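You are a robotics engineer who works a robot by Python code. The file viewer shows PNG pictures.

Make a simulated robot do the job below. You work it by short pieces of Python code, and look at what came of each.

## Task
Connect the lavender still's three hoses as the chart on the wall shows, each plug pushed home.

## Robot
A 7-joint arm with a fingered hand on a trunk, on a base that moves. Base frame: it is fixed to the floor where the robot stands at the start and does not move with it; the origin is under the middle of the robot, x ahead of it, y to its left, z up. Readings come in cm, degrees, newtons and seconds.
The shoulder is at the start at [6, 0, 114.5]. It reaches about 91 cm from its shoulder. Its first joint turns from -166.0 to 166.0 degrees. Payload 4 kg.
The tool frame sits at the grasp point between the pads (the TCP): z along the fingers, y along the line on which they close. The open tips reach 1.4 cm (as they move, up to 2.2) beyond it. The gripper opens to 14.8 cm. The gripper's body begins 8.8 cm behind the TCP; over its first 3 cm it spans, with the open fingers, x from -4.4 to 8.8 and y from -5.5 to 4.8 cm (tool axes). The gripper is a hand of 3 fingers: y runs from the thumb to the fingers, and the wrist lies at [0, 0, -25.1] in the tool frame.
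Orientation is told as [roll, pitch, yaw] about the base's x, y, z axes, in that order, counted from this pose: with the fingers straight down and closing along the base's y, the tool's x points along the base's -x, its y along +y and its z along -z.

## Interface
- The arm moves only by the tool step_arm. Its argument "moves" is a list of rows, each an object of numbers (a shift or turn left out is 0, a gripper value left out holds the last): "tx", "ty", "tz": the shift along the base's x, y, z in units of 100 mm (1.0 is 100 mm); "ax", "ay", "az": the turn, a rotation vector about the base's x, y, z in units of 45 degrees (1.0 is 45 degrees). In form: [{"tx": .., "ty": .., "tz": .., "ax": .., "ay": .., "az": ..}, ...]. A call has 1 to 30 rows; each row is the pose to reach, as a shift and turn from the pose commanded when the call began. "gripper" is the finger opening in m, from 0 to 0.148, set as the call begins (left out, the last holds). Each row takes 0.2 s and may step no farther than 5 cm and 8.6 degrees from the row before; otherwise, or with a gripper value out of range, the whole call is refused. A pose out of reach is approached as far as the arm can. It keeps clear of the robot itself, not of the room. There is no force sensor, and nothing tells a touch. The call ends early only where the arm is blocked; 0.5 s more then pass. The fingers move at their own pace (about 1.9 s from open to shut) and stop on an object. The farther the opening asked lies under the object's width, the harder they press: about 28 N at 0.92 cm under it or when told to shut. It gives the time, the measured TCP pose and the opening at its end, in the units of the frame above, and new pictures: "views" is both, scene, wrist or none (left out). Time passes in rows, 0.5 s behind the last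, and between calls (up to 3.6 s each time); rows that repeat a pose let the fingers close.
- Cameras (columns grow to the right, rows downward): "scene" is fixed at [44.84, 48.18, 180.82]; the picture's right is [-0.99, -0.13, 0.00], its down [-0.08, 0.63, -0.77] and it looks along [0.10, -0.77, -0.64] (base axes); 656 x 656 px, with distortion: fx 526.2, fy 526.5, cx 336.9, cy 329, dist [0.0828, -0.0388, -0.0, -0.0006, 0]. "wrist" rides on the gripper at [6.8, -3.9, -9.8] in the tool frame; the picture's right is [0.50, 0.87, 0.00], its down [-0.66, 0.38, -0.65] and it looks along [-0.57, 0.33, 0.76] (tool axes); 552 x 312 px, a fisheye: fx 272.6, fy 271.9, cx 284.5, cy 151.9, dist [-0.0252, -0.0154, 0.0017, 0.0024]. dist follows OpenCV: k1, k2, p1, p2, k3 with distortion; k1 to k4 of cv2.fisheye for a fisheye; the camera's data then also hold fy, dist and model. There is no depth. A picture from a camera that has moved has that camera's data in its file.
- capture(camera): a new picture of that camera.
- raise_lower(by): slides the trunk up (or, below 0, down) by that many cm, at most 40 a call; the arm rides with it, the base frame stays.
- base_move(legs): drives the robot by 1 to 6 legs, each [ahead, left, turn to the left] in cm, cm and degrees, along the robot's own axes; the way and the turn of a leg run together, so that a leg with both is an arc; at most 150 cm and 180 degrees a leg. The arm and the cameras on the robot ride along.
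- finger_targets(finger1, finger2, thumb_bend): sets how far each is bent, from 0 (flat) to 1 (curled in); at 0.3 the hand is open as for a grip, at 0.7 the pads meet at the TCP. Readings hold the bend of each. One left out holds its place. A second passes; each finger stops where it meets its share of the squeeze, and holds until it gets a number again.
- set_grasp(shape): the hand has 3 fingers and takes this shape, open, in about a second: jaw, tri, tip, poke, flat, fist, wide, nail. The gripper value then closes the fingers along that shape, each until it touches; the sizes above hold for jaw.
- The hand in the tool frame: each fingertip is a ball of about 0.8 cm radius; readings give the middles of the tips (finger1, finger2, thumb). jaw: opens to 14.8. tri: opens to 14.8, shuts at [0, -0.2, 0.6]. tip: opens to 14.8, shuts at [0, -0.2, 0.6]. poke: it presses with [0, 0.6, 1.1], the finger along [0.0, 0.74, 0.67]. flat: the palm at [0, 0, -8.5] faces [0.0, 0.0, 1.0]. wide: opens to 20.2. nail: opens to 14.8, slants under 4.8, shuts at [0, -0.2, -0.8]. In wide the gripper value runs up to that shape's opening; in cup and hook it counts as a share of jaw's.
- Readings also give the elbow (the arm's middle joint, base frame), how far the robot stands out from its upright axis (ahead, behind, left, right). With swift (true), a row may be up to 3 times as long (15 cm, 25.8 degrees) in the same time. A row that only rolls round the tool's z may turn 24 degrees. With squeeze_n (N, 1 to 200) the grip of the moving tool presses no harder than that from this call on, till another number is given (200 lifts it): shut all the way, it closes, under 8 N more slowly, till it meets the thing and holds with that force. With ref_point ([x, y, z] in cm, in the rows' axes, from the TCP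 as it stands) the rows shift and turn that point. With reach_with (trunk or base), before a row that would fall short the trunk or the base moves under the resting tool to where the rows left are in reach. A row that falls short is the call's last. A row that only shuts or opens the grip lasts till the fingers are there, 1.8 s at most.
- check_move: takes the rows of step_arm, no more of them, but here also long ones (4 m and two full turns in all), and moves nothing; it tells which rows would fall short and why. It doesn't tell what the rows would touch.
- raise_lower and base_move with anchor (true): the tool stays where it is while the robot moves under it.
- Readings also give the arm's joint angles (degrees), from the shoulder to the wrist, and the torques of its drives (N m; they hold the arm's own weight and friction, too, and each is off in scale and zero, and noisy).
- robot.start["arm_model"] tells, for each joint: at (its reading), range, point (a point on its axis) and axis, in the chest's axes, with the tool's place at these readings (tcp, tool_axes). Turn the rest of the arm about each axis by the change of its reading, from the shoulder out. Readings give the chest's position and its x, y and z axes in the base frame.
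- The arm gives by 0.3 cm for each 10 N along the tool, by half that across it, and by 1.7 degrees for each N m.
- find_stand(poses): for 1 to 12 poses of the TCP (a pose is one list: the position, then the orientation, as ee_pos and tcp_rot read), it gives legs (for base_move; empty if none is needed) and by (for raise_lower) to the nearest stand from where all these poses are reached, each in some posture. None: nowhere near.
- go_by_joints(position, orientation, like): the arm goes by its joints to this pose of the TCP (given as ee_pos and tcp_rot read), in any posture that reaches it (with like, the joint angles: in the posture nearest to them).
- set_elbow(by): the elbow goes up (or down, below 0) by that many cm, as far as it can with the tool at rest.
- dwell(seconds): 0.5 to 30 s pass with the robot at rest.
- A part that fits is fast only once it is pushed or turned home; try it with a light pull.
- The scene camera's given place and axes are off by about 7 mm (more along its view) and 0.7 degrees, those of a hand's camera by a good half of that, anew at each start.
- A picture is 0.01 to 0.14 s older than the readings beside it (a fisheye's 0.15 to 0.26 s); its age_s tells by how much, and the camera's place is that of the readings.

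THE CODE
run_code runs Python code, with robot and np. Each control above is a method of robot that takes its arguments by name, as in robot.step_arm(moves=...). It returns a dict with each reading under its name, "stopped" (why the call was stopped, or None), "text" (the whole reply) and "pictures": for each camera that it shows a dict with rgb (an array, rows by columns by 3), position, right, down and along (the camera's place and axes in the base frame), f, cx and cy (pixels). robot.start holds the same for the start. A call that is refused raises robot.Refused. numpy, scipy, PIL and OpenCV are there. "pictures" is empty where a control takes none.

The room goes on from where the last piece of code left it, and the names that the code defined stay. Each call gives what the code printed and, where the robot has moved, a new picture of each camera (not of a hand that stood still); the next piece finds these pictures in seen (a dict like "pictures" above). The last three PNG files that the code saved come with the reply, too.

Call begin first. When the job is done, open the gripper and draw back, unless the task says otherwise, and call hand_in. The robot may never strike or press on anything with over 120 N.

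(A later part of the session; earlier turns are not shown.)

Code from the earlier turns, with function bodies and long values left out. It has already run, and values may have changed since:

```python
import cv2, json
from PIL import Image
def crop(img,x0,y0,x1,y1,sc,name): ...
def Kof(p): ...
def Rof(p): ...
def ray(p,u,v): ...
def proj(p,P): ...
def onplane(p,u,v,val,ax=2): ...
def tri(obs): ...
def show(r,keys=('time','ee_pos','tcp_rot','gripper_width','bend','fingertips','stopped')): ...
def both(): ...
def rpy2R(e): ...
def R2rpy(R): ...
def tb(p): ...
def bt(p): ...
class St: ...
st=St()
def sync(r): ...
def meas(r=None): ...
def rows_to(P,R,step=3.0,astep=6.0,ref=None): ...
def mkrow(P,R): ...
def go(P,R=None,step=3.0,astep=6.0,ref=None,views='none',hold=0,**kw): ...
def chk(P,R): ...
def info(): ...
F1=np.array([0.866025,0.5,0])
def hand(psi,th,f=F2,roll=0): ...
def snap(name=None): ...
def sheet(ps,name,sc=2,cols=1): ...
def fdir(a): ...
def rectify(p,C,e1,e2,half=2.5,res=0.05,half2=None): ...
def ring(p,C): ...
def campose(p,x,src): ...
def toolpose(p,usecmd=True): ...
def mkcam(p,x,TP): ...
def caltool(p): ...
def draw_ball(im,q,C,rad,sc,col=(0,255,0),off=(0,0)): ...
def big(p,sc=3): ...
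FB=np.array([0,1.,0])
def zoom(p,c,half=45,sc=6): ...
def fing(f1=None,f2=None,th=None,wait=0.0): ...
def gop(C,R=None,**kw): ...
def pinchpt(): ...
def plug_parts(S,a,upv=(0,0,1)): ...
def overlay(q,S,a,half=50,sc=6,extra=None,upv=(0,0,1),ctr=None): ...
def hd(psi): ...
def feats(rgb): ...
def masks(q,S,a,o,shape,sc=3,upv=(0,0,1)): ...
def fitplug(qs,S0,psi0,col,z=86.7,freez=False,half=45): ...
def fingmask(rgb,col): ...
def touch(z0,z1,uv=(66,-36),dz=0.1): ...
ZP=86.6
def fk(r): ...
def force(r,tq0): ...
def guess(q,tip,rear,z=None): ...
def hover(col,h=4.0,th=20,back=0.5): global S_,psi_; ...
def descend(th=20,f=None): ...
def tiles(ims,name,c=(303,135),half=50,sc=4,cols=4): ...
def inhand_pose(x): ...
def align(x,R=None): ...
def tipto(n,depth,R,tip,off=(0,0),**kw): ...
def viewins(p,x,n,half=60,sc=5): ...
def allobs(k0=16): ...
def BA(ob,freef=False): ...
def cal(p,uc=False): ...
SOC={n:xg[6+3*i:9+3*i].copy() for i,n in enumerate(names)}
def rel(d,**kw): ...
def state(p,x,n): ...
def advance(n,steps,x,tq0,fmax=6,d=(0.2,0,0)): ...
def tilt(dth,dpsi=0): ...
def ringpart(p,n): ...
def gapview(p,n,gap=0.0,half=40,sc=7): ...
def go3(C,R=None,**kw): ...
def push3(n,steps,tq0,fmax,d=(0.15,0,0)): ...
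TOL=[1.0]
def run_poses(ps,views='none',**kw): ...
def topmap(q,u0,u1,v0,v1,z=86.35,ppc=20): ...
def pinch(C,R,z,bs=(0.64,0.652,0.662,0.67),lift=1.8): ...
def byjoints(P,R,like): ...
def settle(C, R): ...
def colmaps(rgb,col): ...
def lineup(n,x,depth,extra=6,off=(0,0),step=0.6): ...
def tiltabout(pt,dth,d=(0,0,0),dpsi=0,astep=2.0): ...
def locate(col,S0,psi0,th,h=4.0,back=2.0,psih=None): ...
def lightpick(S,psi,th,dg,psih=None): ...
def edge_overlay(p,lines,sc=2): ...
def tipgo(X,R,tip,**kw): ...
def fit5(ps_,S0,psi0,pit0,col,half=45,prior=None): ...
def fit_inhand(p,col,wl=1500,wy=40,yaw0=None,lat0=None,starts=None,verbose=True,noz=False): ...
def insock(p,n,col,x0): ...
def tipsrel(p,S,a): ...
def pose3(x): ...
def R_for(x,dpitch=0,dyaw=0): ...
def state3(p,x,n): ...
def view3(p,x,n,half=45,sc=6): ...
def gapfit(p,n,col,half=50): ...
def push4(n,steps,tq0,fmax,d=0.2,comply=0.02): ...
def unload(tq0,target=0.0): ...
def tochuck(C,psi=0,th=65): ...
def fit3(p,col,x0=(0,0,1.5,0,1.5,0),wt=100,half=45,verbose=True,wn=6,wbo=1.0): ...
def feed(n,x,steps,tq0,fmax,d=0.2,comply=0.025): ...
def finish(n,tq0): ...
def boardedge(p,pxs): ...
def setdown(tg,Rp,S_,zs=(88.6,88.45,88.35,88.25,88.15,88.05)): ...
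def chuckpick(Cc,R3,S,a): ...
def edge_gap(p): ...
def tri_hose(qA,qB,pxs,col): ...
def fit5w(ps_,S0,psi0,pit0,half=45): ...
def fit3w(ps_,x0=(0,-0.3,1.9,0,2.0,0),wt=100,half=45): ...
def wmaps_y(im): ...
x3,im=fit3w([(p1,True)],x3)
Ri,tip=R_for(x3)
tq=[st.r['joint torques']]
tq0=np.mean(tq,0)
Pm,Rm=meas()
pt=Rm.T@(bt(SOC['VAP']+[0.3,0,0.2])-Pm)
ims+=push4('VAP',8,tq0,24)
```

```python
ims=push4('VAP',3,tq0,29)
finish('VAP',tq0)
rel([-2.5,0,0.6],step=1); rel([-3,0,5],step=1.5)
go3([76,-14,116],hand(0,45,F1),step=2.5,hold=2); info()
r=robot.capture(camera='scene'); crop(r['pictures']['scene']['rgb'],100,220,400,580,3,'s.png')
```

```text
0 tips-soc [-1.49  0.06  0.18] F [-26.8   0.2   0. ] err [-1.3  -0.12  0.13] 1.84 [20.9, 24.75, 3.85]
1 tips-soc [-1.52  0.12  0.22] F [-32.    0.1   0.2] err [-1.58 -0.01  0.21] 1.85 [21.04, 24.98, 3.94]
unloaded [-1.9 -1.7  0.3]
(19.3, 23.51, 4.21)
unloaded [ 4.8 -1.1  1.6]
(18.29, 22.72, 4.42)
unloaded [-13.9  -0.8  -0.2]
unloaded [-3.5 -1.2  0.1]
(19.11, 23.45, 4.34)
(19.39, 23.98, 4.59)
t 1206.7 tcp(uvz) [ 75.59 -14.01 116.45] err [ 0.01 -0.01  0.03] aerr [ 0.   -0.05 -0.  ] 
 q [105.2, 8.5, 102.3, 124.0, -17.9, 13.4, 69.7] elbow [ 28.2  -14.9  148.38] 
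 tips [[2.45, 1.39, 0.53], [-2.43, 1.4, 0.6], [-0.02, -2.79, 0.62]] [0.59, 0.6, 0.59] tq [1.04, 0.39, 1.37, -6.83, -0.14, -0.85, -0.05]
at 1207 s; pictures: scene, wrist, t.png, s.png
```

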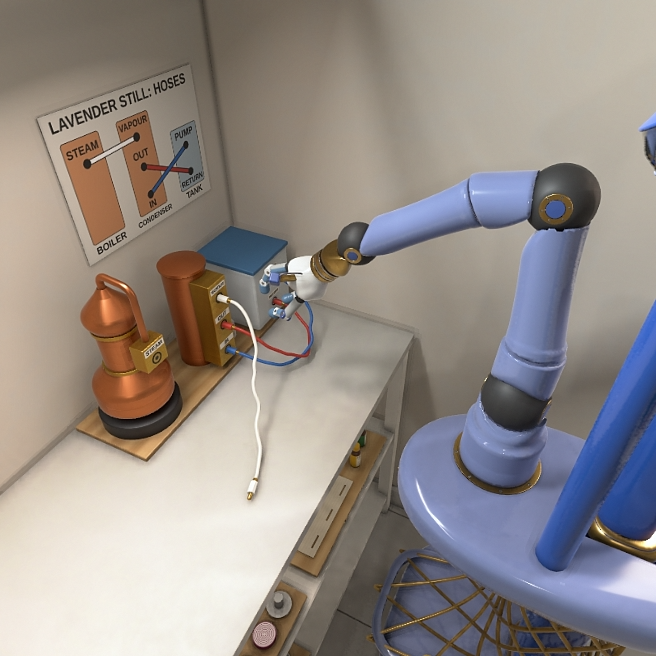

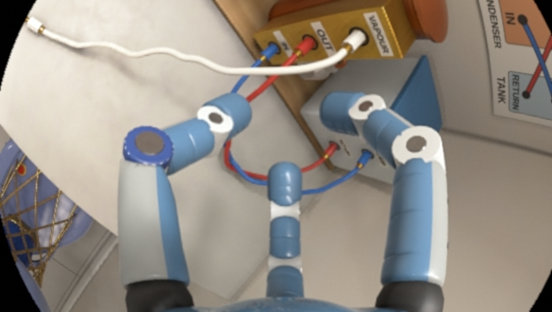

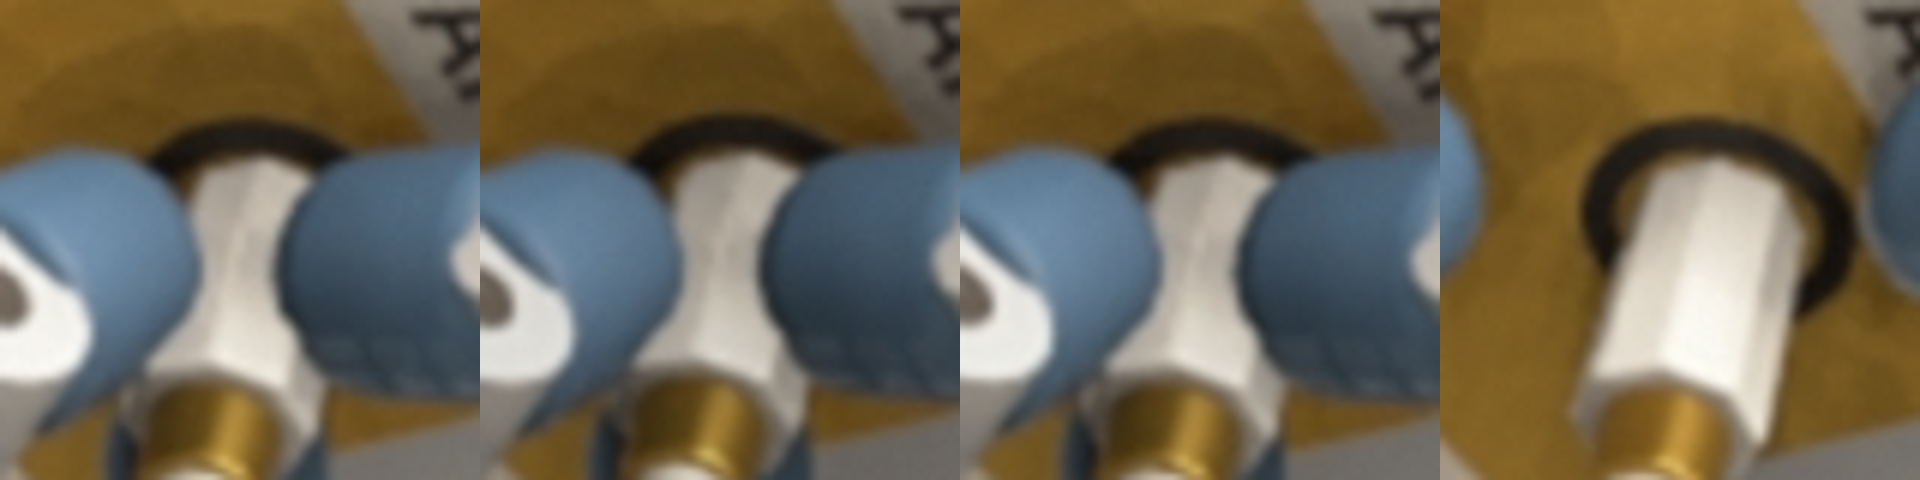

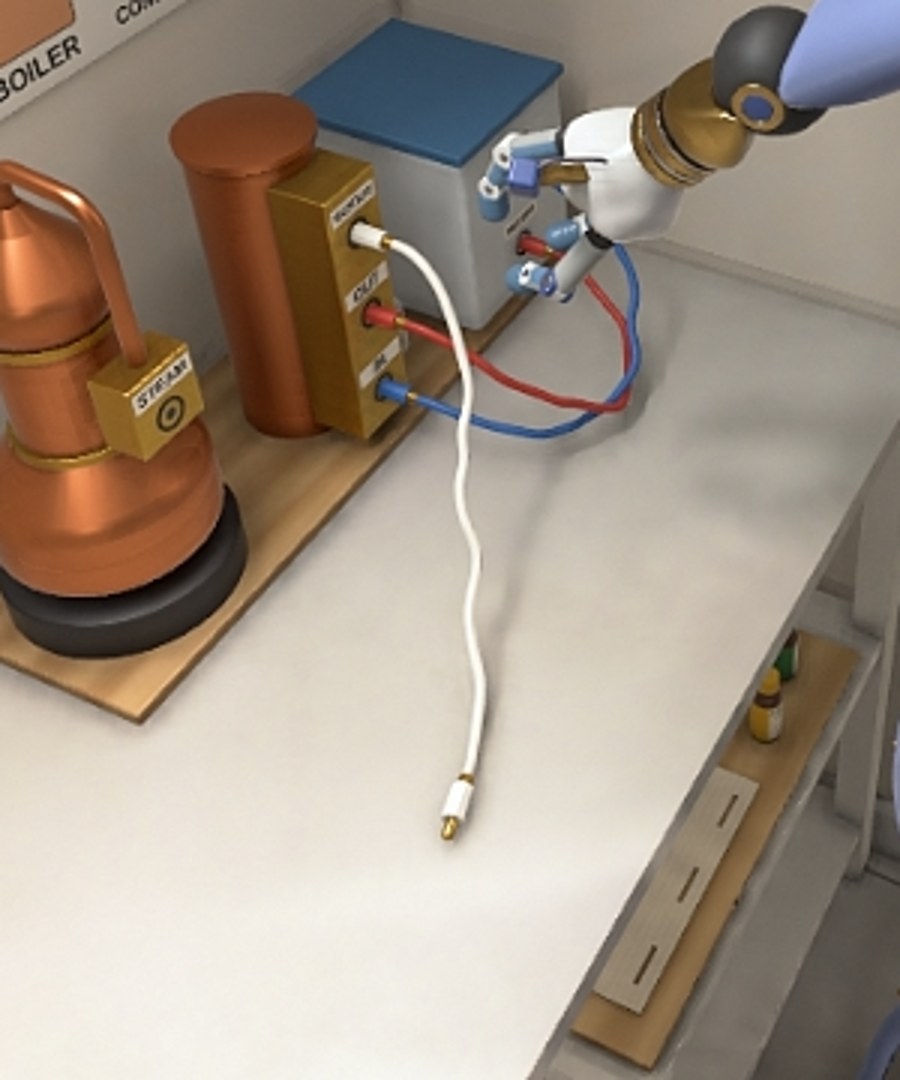

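```python
ps_=r['pictures']['scene']
S0,psi0=guess(ps_,(100+449/3,220+835/3),(100+466/3,220+778/3)); print(S0,psi0)
go3([71,-8,113],hand(10,35,F1),step=2.5); info()
go(st.P,hold=6,gripper=0.09)
fing(0.5,0.5,1.0); fing(0.6,0.6)
gop([68,2,108],hand(40,20,FB),step=2.5); info()
gop([67.5,9,100],hand(80,20,FB),step=2.5); info()
gop([S0[0]-0.5,S0[1]-1.5,93],hand(psi0,19,FB),step=2.0,hold=2)
p=snap(); Image.fromarray(big(p,2)).save('w.png'); info()
```

```text
[70.02 10.63 86.6 ] 107.44426280188469
t 1208.1 tcp(uvz) [ 70.68  -8.08 113.48] err [ 0.02 -0.02 -0.01] aerr [ 0.21 -0.09 -0.28] 
 q [106.3, 13.0, 111.9, 127.0, -19.7, 23.7, 68.4] elbow [ 27.69 -16.63 147.79] 
 tips [[2.45, 1.39, 0.53], [-2.43, 1.4, 0.6], [-0.02, -2.79, 0.62]] [0.59, 0.6, 0.59] tq [1.51, 0.52, 2.15, -7.05, -0.11, -0.62, -0.04]
fing [0.5, 0.5, 0.88] [[3.91, 2.34, 0.58], [-3.95, 2.17, 0.61], [0.08, 1.9, -2.29]] None
fing [0.6, 0.6, 1.0] [[2.23, 1.25, 0.59], [-2.37, 1.39, 0.7], [-0.05, 2.71, -4.16]] None
t 1216.3 tcp(uvz) [ 67.26   1.41 108.18] err [ 0.04  0.07 -0.09] aerr [-0.21  0.09  0.25] 
 q [62.9, 34.1, 91.1, 120.7, -41.1, 45.9, 8.1] elbow [ 37.97 -24.47 142.68] 
 tips [[2.23, 1.25, 0.59], [-2.37, 1.39, 0.7], [0.05, 2.77, -3.8]] [0.6, 0.6, 1.0] tq [1.26, -7.11, 4.51, -5.63, 0.0, -0.41, -0.05]
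t 1218.1 tcp(uvz) [ 67.3    7.94 100.2 ] err [-0.02 -0.06 -0.07] aerr [ 0.04  0.2  -0.25] 
 q [43.8, 54.5, 80.6, 114.7, -51.6, 49.9, -21.5] elbow [ 48.58 -26.21 133.86] 
 tips [[2.23, 1.25, 0.59], [-2.37, 1.39, 0.7], [0.05, 2.77, -3.8]] [0.6, 0.6, 1.0] tq [0.83, -11.49, 6.33, -3.6, -0.03, -0.43, -0.08]
t 1219.5 tcp(uvz) [69.72  8.06 93.27] err [-0.1  -0.1  -0.01] aerr [ 0.23  0.28 -0.09] 
 q [35.6, 69.6, 75.7, 101.7, -56.0, 60.3, -52.8] elbow [ 53.96 -25.41 125.77] 
 tips [[2.23, 1.25, 0.59], [-2.37, 1.39, 0.7], [0.05, 2.77, -3.8]] [0.6, 0.6, 1.0] tq [1.39, -14.11, 7.33, -2.42, 0.12, -0.31, -0.08]
at 1220 s; pictures: scene, wrist, w.png
```

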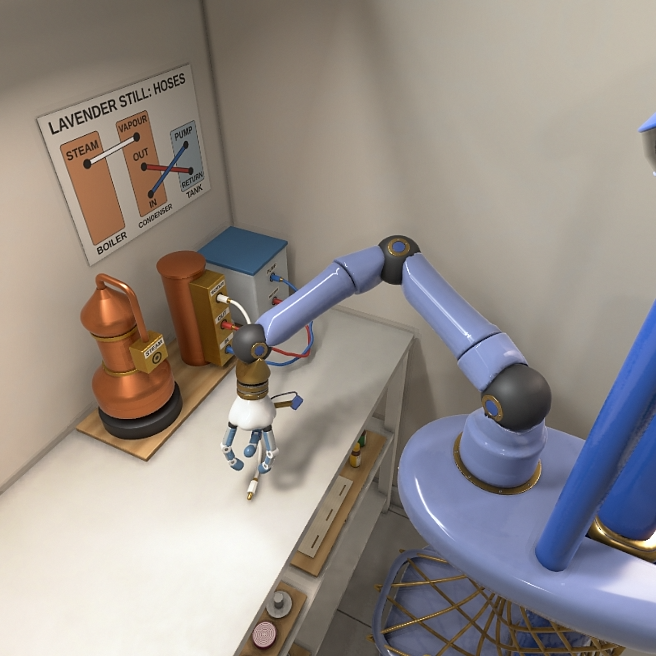

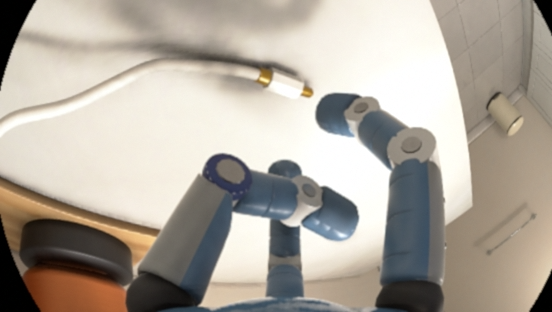

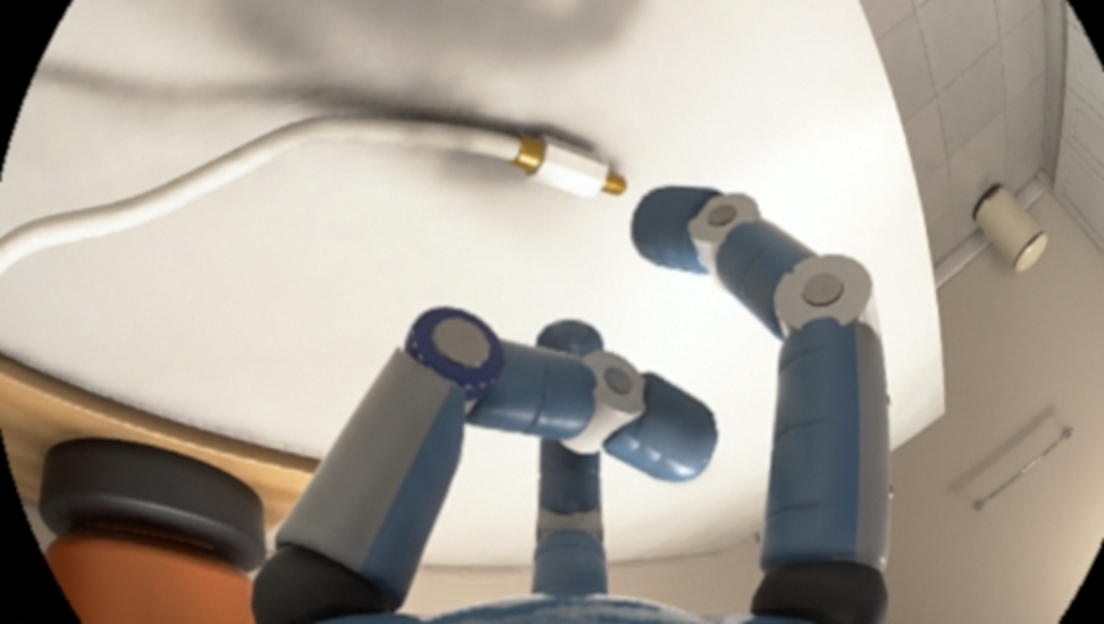

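```python
q=cal(p); S0,psi0=guess(q,(311,93),(265,77)); S,psi=fitplug([q],S0,psi0,'white',ZP); print(S0,psi0,S,psi)
S,psi,im=locate('white',S,psi,22,h=3.5,back=1.6); Image.fromarray(im).save('f.png')
C,z0,ims=lightpick(S,psi,22,1.7)
tiles(ims,'t.png')
```

```text
[68.77 11.73 86.6 ] 106.331639762585 [68.84 11.55 86.6 ] 105.65074806054827
plug [68.88 11.45 86.6 ] 105.43414812725915 q [35.8, 73.1, 73.8, 102.8, -58.4, 56.0, -51.2] err [-0.08 -0.17 -0.01]
fing [0.63, 0.63, 1.0] [[1.74, 0.92, 0.65], [-1.89, 0.99, 0.59], [0.05, 2.77, -3.8]] None
[(87.3, -0.1), (87.23, -0.3), (87.16, 0.2), (87.09, -0.6), (87.02, -0.4), (86.95, -0.3), (86.88, 2.6)] 86.96689117658077
fing [0.65, 0.65, 1.0] [[1.56, 0.92, 0.51], [-1.49, 0.9, 0.61], [0.05, 2.77, -3.8]] None
fing [0.66, 0.66, 1.0] [[1.39, 0.66, 0.6], [-1.45, 0.7, 0.56], [0.05, 2.77, -3.8]] None
[[1.39, 0.66, 0.6], [-1.32, 0.69, 0.63], [0.05, 2.77, -3.8]]
at 1235 s; pictures: scene, wrist, f.png, t.png
```

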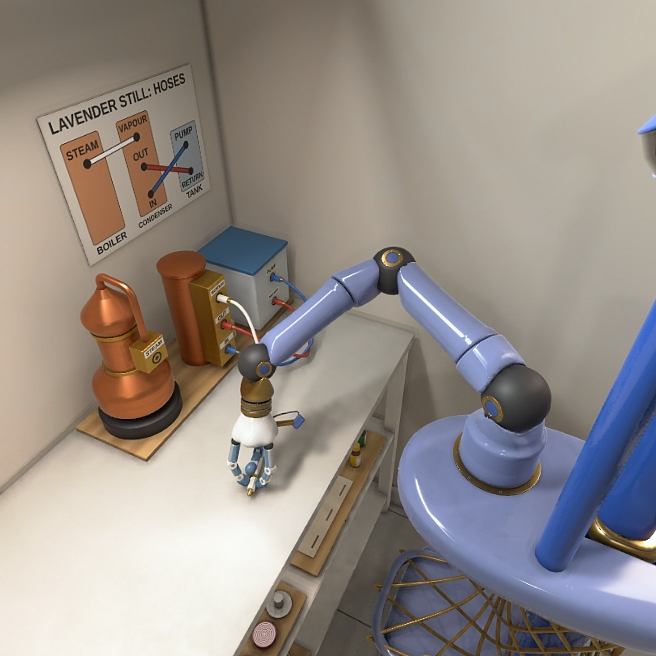

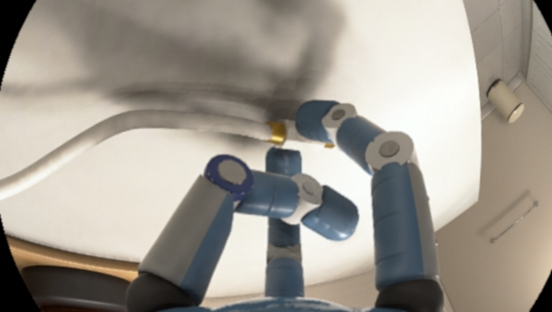

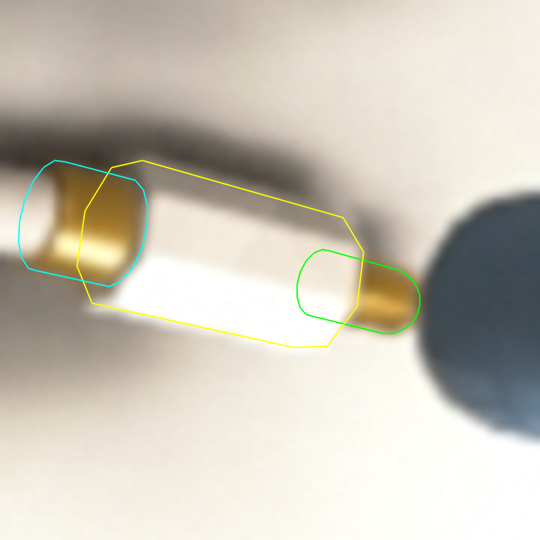

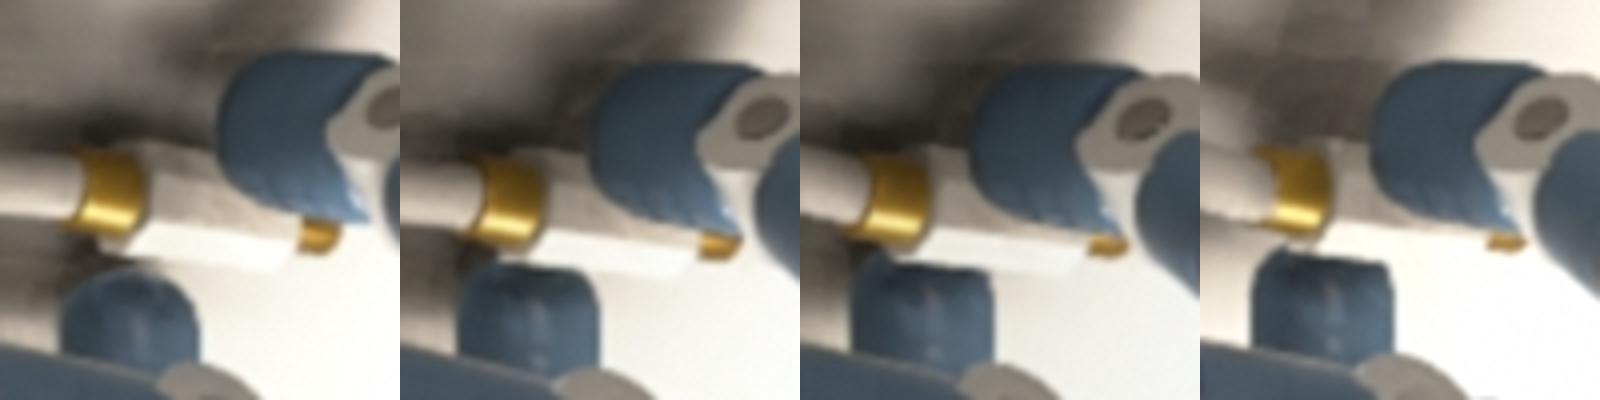

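```python
ims=[]; sc_=[]
for C_,psi_,th_ in [([70,7.5,89.3],85,22),([72,2,89.5],50,22),([76,-2,89.5],20,22),([82,-3.8,89.5],10,22),([88,-4.3,89.6],8,22)]:
    gop(C_,hand(psi_,th_,FB),step=1.0,astep=4); p=snap(); ims.append(p); tp=np.array(st.r['fingertips']); print(C_,tp[:2].ravel(),st.r['joint angles'])
    sc_.append(robot.capture(camera='scene')['pictures']['scene']['rgb'][270:510,150:350])
    if tp[0,0]-tp[1,0]<2.5 or colmaps(p['rgb'][115:160,260:295],'white')[0].mean()<0.06: print('lost?'); break
sheet(ims,'t.png',1,3)
Image.fromarray(cv2.resize(np.hstack(sc_),None,fx=2,fy=2,interpolation=cv2.INTER_CUBIC)).save('s.png')
```

```text
[70, 7.5, 89.3] [ 1.39  0.66  0.6  -1.32  0.69  0.63] [40.2, 67.6, 68.9, 110.7, -62.8, 43.6, -29.2]
[72, 2, 89.5] [ 1.39  0.66  0.6  -1.32  0.69  0.63] [40.3, 52.3, 56.9, 119.9, -71.2, 25.3, 13.3]
[76, -2, 89.5] [ 1.39  0.66  0.6  -1.32  0.69  0.63] [29.7, 44.3, 43.3, 117.9, -79.7, 21.1, 53.7]
[82, -3.8, 89.5] [ 1.39  0.66  0.6  -1.32  0.69  0.63] [26.8, 49.6, 42.1, 105.6, -72.6, 27.3, 52.6]
[88, -4.3, 89.6] [ 1.39  0.66  0.6  -1.32  0.69  0.63] [25.7, 57.8, 45.3, 90.3, -66.9, 35.0, 42.3]
at 1244 s; pictures: scene, wrist, t.png, s.png
```

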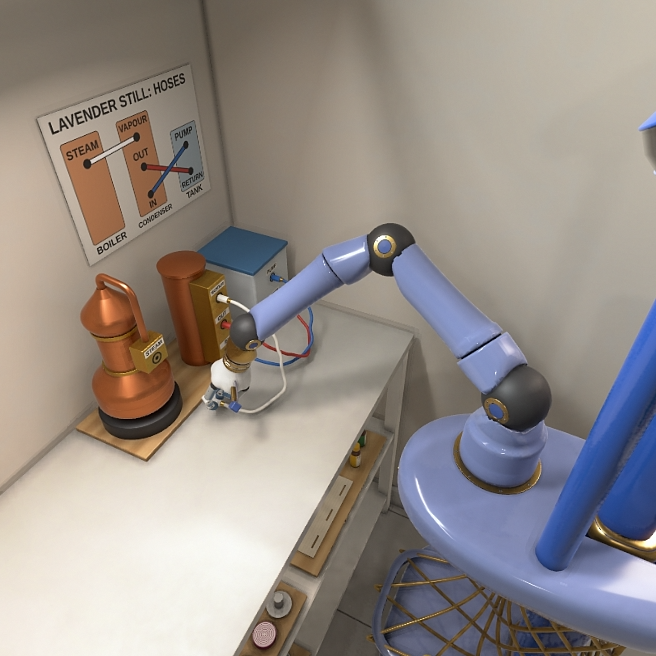

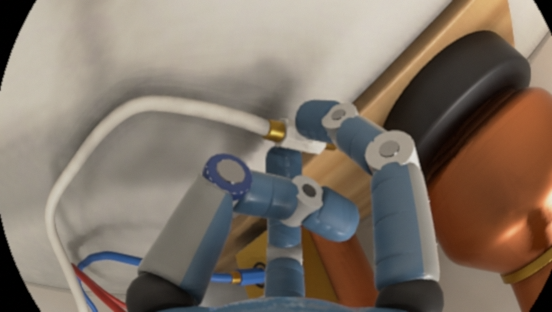

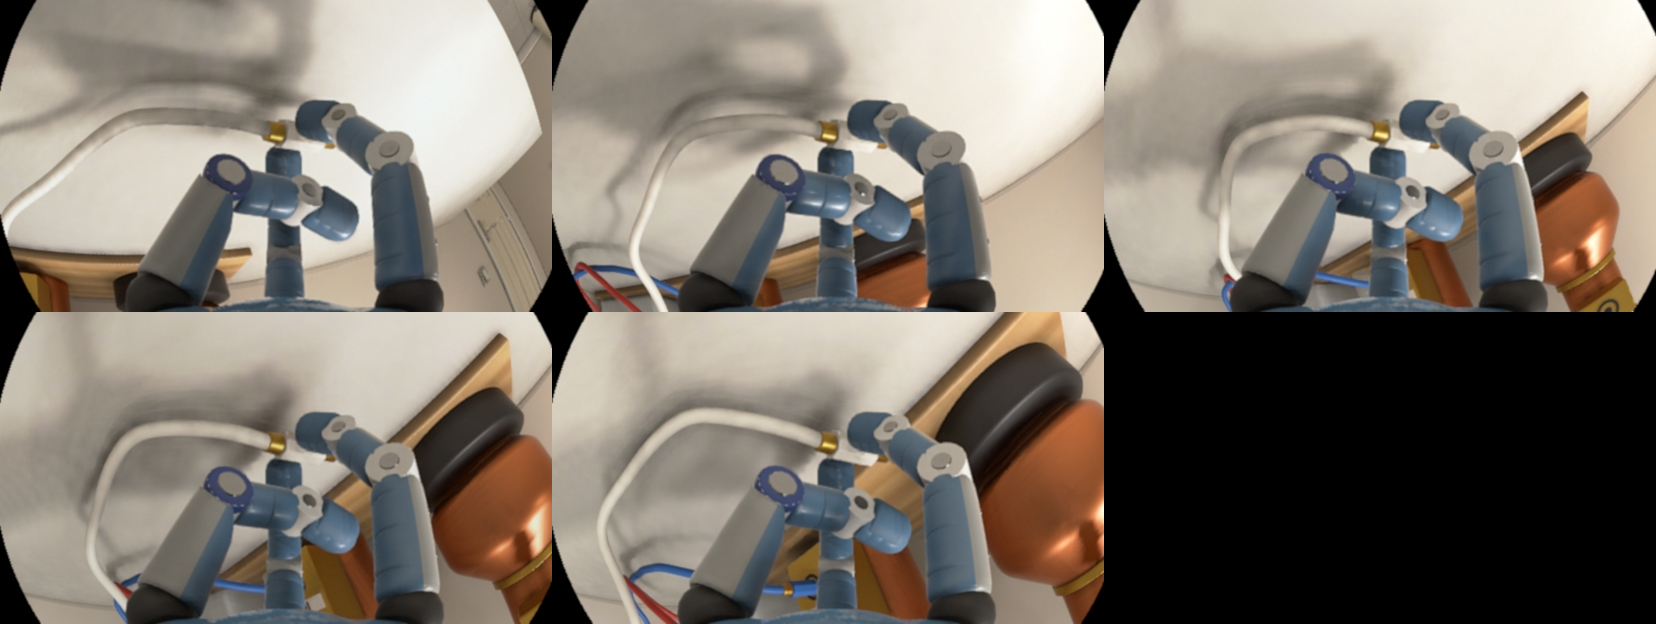

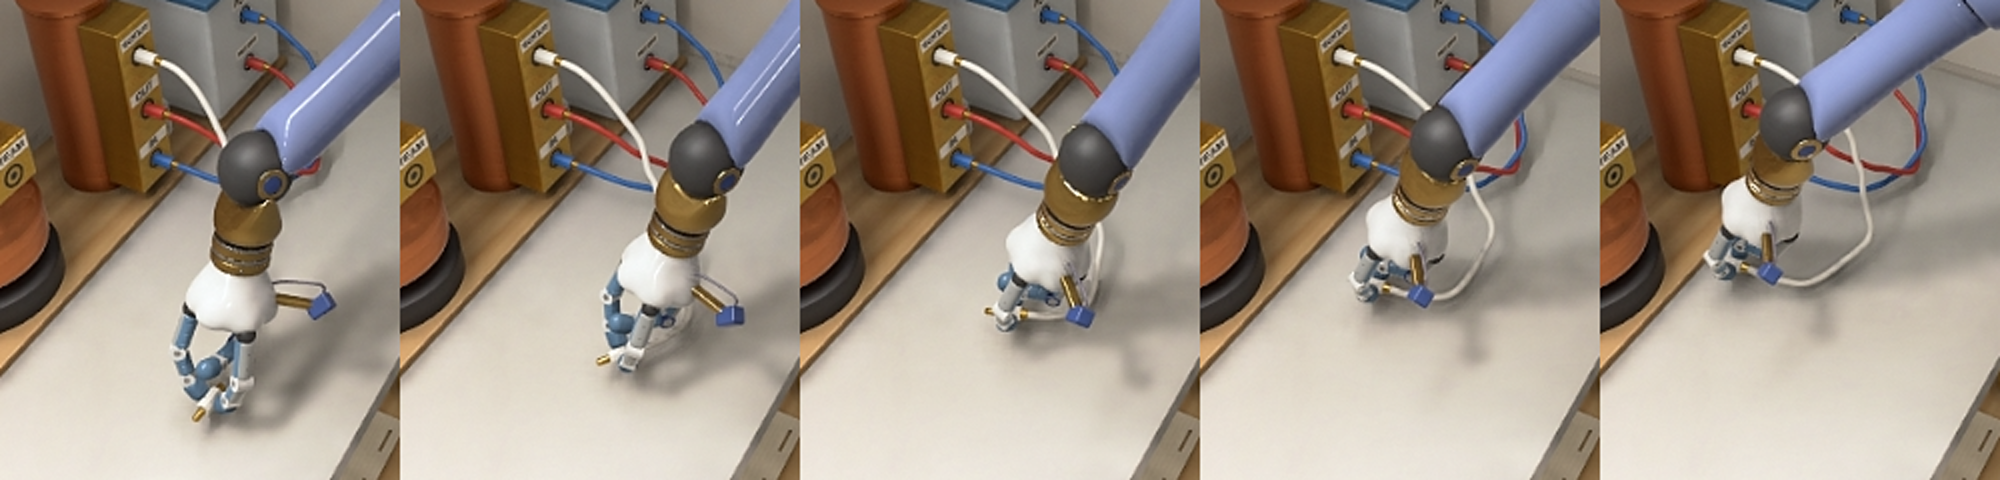

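```python
go(st.P,hold=1); p=snap()
x,im=fit_inhand(p,'white',starts=[[0,1.4,-0.4,0,2.0,0],[0,1.7,-0.4,0,2.3,0]]); S_,a_,_=inhand_pose(x)
Image.fromarray(np.hstack([im,zoom(p,np.array([305,138]),45,6)[0]])).save('f.png')
Rp=hand(5-x[3]*10,max(x[4]*10,19)+1,FB); print(np.degrees(tb(Rp@a_)))
ims=setdown(np.array([93.5,-4.6,0]),Rp,S_,zs=(88.6,88.45,88.35,88.25,88.15,88.08))
tiles(ims[-4:],'t.png',c=(303,140),half=50,sc=4,cols=4)
```

```text
inhand [ 0.03  1.42 -0.63  1.1  20.62 15.13] yaw0 0.8 tip [0.08 3.24 2.17] axis-mid [-0.01 -0.19  0.52] behind shoulder 1.6 cost 42.0 41.8
[57.07  4.99  1.  ]
88.6 [-0.3 -0.1  0.5] [93.52 -4.63 88.7 ] [91.92 -4.76 89.22]
88.45 [-0.2 -0.1  0.5] [93.53 -4.63 88.53] [91.93 -4.76 89.05]
88.35 [ 0.3 -0.  -0.2] [93.63 -4.61 88.37] [92.03 -4.74 88.89]
88.25 [-0.2 -0.1  0.3] [93.64 -4.6  88.22] [92.04 -4.73 88.75]
88.15 [-0.5  0.2  0.9] [93.59 -4.6  88.23] [91.99 -4.73 88.75]
88.08 [-0.2 -0.1  0.6] [93.59 -4.63 88.18] [91.99 -4.76 88.7 ]
at 1251 s; pictures: scene, wrist, f.png, t.png
```

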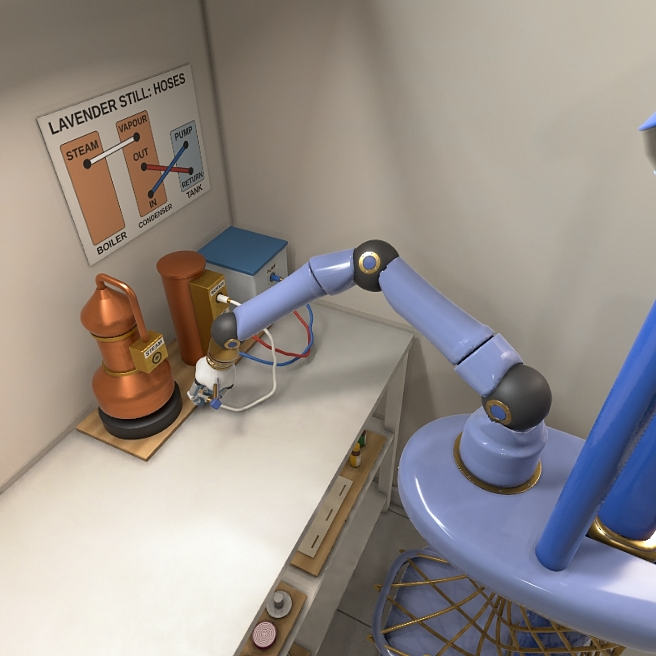

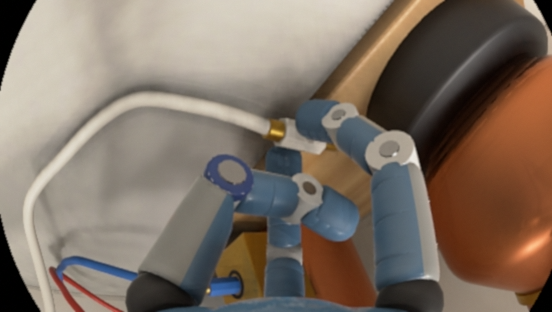

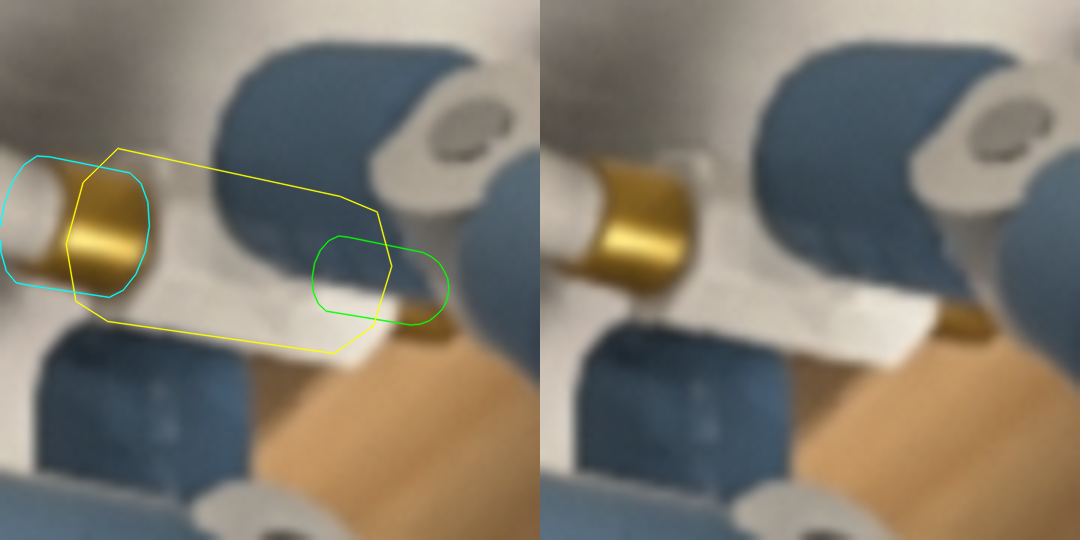

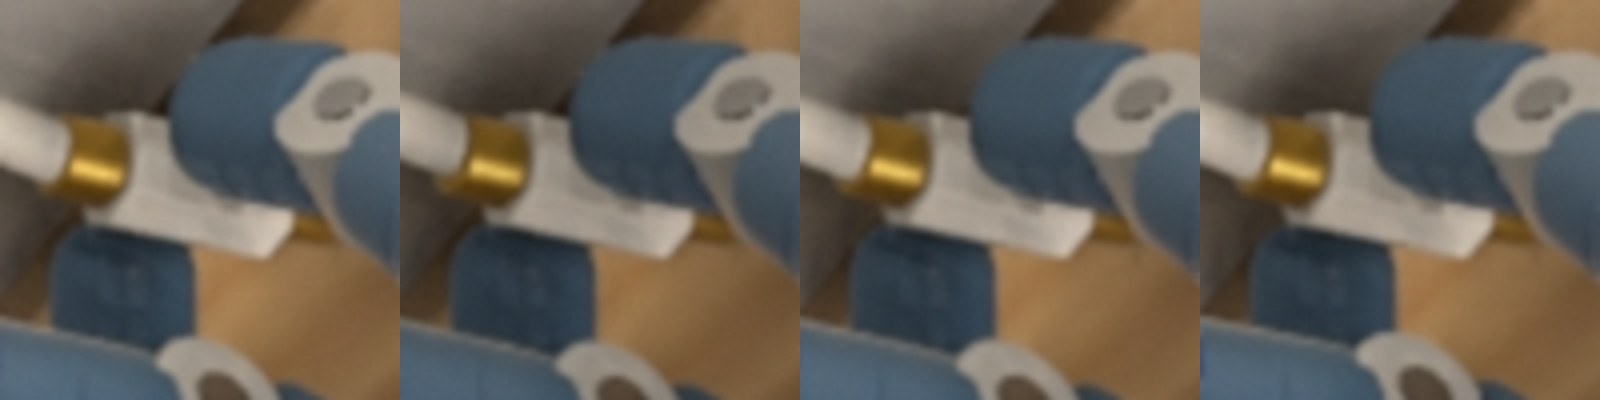

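```python
x[4]=1.55; x[2]=-0.47; S_,a_,_=inhand_pose(x)
Rp=hand(4,18,FB); tg=np.array([93.5,-4.6,0])
print(chk(bt(tg+[0,0,88.5])-Rp@S_,Rp)[:60])
tipgo(tg+[0,0,88.5],Rp,S_,astep=2,hold=2); tq0=np.array(st.r['joint torques']); ims=[]
for z in (88.35,88.25,88.15,88.05,87.95):
    tipgo(tg+[0,0,z],Rp,S_,hold=1); F=force(st.r,tq0); p=snap(); ims.append(p); P,R=toolpose(p,False)
    print(z,F.round(1),tb(P+R@S_))
    if F[2]>1.0: break
ims=ims[-2:]
for b in (0.652,0.635,0.6):
    fing(b,b); ims.append(snap())
tiles(ims,'t.png',c=(303,140),half=50,sc=4,cols=5)
pa=snap()
rel([-0.8,0,2.5],step=0.7,hold=2); pb=snap()
gop([87,-4,93.5],hand(-12,22,FB),step=1.5,hold=2); pc=snap(); info()
Image.fromarray(big(pc,2)).save('w.png')
S5,a5,im=fit5w([pa,pb,pc],[93.4,-4.6,88.2],5,10); Image.fromarray(im).save('g.png')
```

```text
every row is in reach
fingertips at the last pose, as now be
88.35 [-0.2  0.   0.2] [93.48 -4.66 88.31]
88.25 [ 0.4 -0.  -0.5] [93.48 -4.66 88.3 ]
88.15 [ 0.1  0.  -0. ] [93.48 -4.65 88.26]
88.05 [-0.  -0.1  0.6] [93.57 -4.68 88.13]
87.95 [-0.3 -0.1  1.3] [93.6  -4.63 88.04]
fing [0.66, 0.65, 1.0] [[1.39, 0.66, 0.6], [-1.48, 0.81, 0.76], [0.05, 2.77, -3.8]] None
fing [0.63, 0.63, 0.99] [[1.93, 0.95, 0.62], [-1.76, 1.08, 0.56], [0.05, 2.77, -3.8]] None
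fing [0.6, 0.6, 1.0] [[2.28, 1.24, 0.66], [-2.28, 1.38, 0.53], [0.05, 2.77, -3.8]] None
t 1261.6 tcp(uvz) [85.98 -3.88 93.76] err [-0.01 -0.1   0.03] aerr [ 0.15 -0.24  0.05] 
 q [18.6, 50.1, 40.4, 91.6, -63.8, 40.3, 65.2] elbow [ 53.01 -16.24 133.97] 
 tips [[2.28, 1.24, 0.66], [-2.28, 1.38, 0.53], [0.05, 2.77, -3.8]] [0.6, 0.6, 1.0] tq [1.01, -15.38, 4.33, -5.57, -0.21, -0.15, -0.14]
fit5w [92.13 -2.19 89.3 ] [15.56  9.15] ferrule end [88.95 -3.07 88.77] 1390
at 1262 s; pictures: scene, wrist, t.png, w.png, g.png
```

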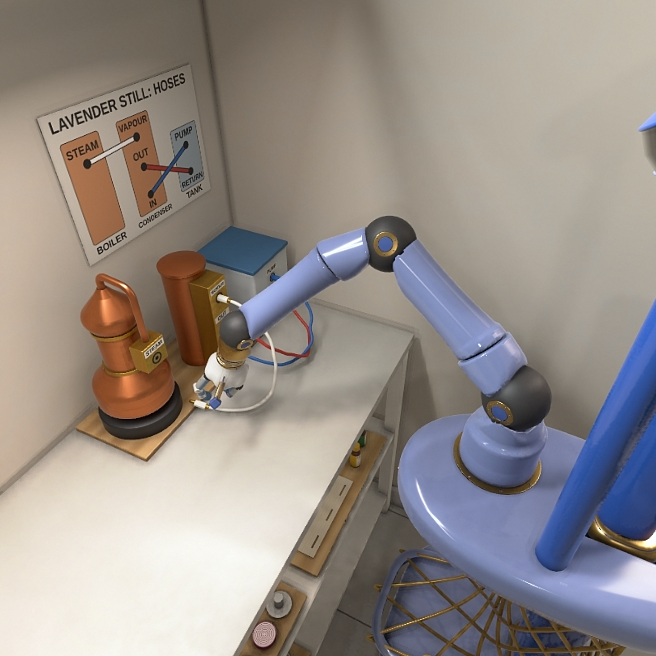

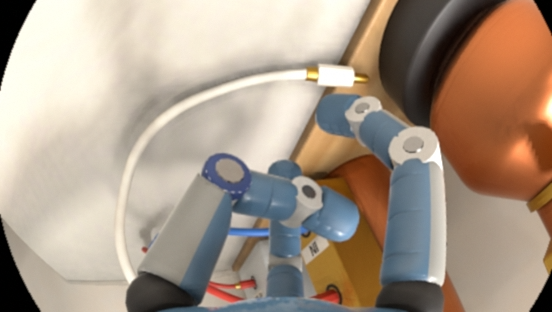

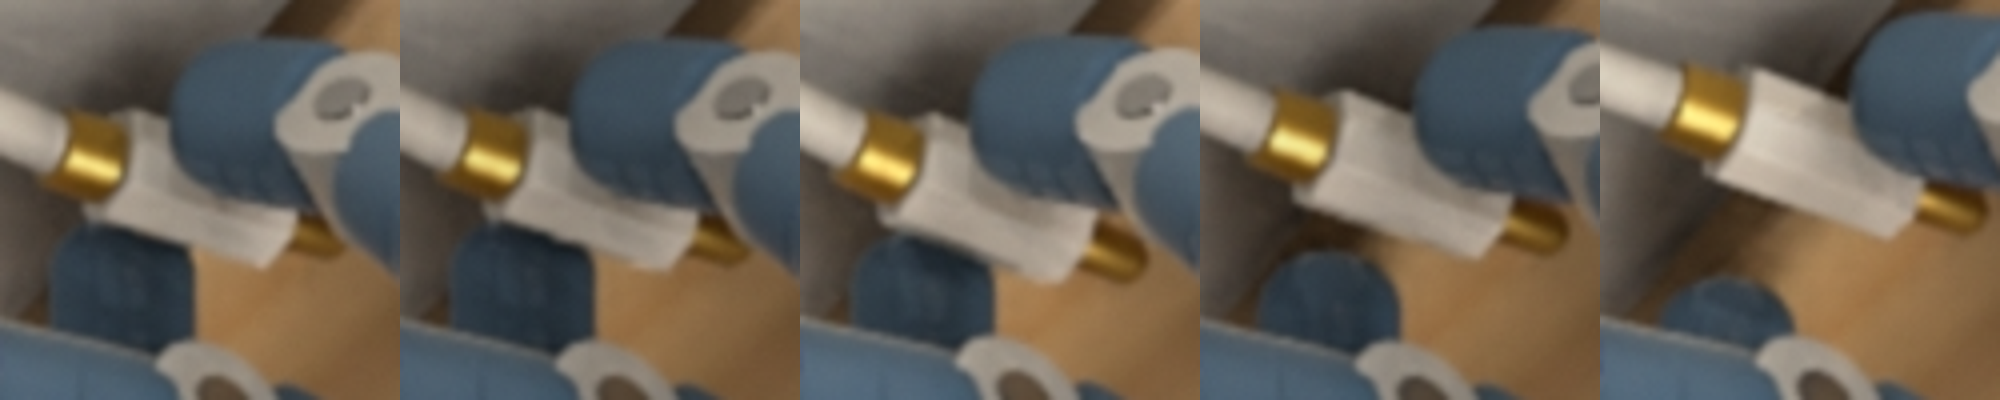

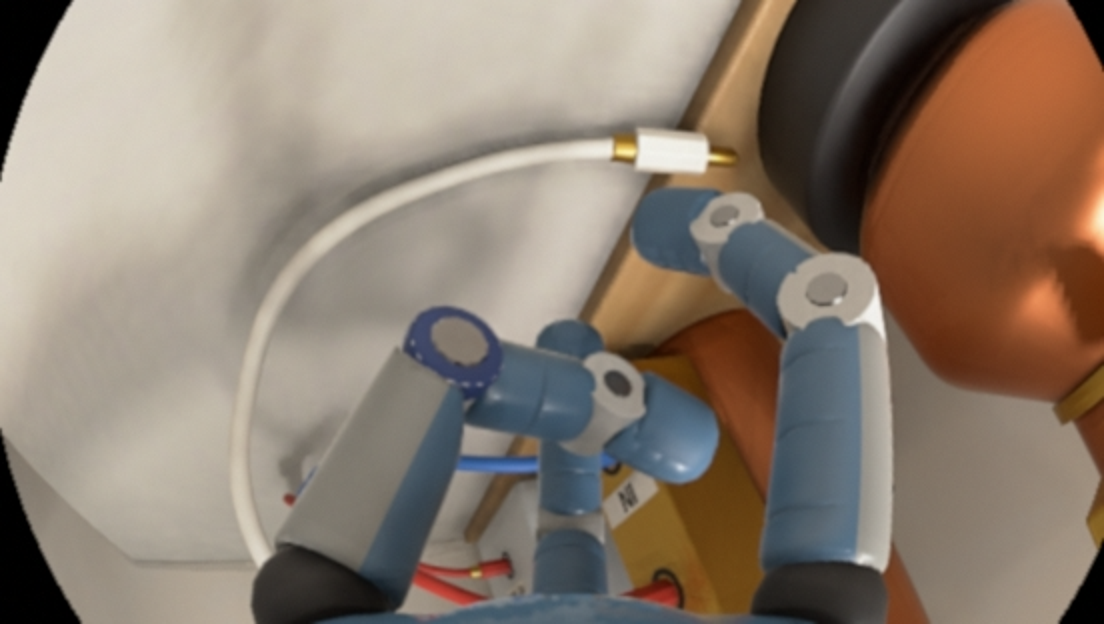

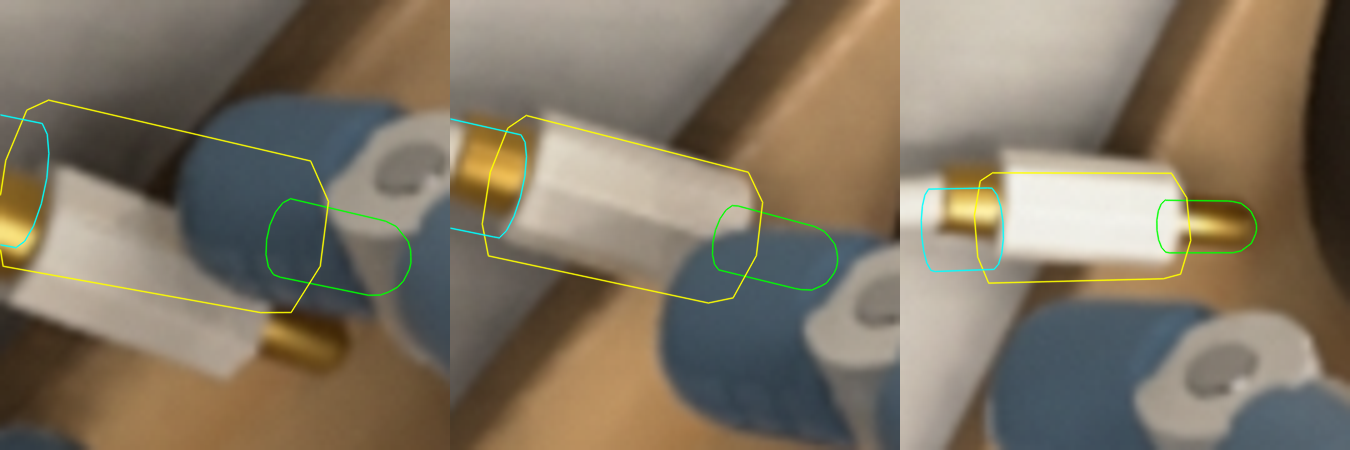

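```python
st.r=robot.dwell(seconds=2); pa=snap()
gop([87,-5.5,93],hand(15,38,FB),step=1.5,hold=2); pb=snap()
gop([87,-4,93.5],hand(-12,22,FB),step=1.5,hold=2); pd_=snap()
S0,psi0=guess(cal(pd_),(366,78),(312,74),88.0); print(S0,psi0)
S5,a5,im=fit5w([pa,pb,pd_],[S0[0],S0[1],88.2],psi0,15); Image.fromarray(im).save('g.png')
tiles([pc,pa,pd_],'t.png',c=(335,78),half=45,sc=5,cols=3)
```

```text
[93.31 -2.68 88.  ] 4.7818734535706
fit5w [93.13 -2.59 88.34] [19.58 25.26] ferrule end [90.28 -3.6  86.91] 730
at 1267 s; pictures: scene, wrist, g.png, t.png
```

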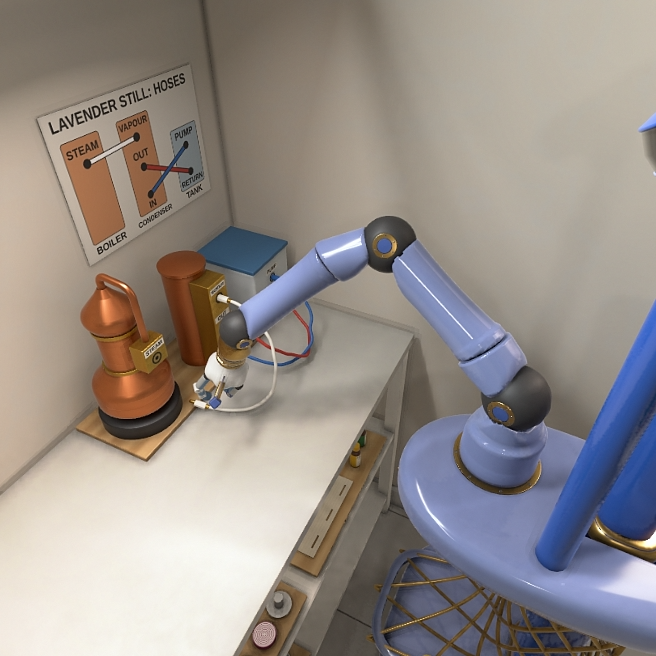

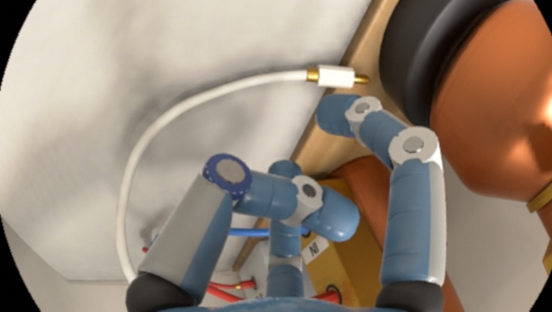

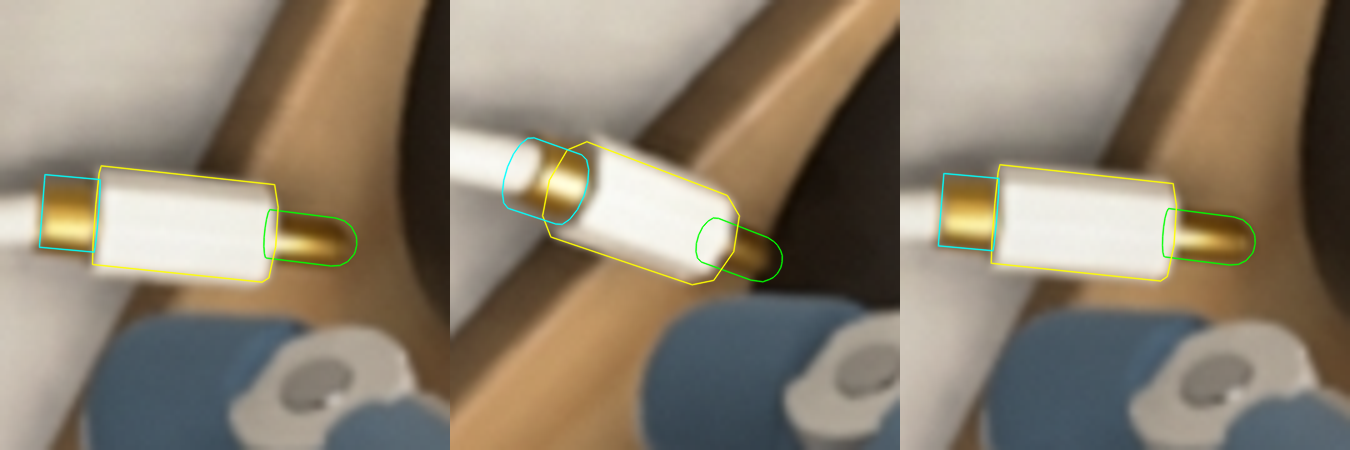

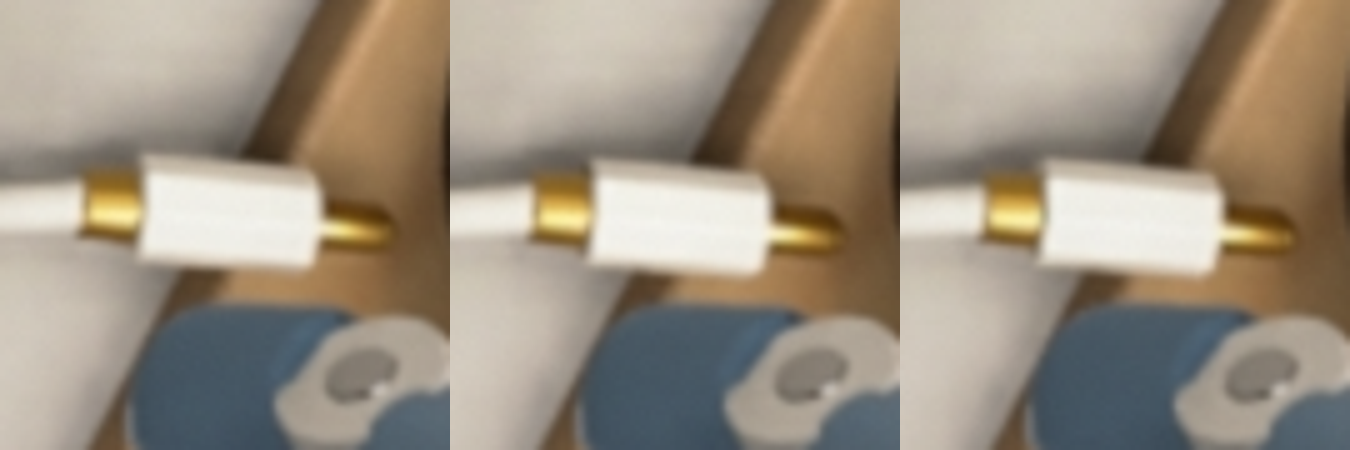

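```python
r=robot.capture(camera='scene'); ps_=r['pictures']['scene']
print('scene px of sockets',proj(ps_,bt(SOC['VAP'])),proj(ps_,bt(S5)))
crop(ps_['rgb'],170,280,320,430,6,'s.png')
sheet([pb,pd_],'w.png',2,1)
```

```text
scene px of sockets [220.24 300.73] [196.46 406.46]
at 1267 s; pictures: s.png, w.png
```

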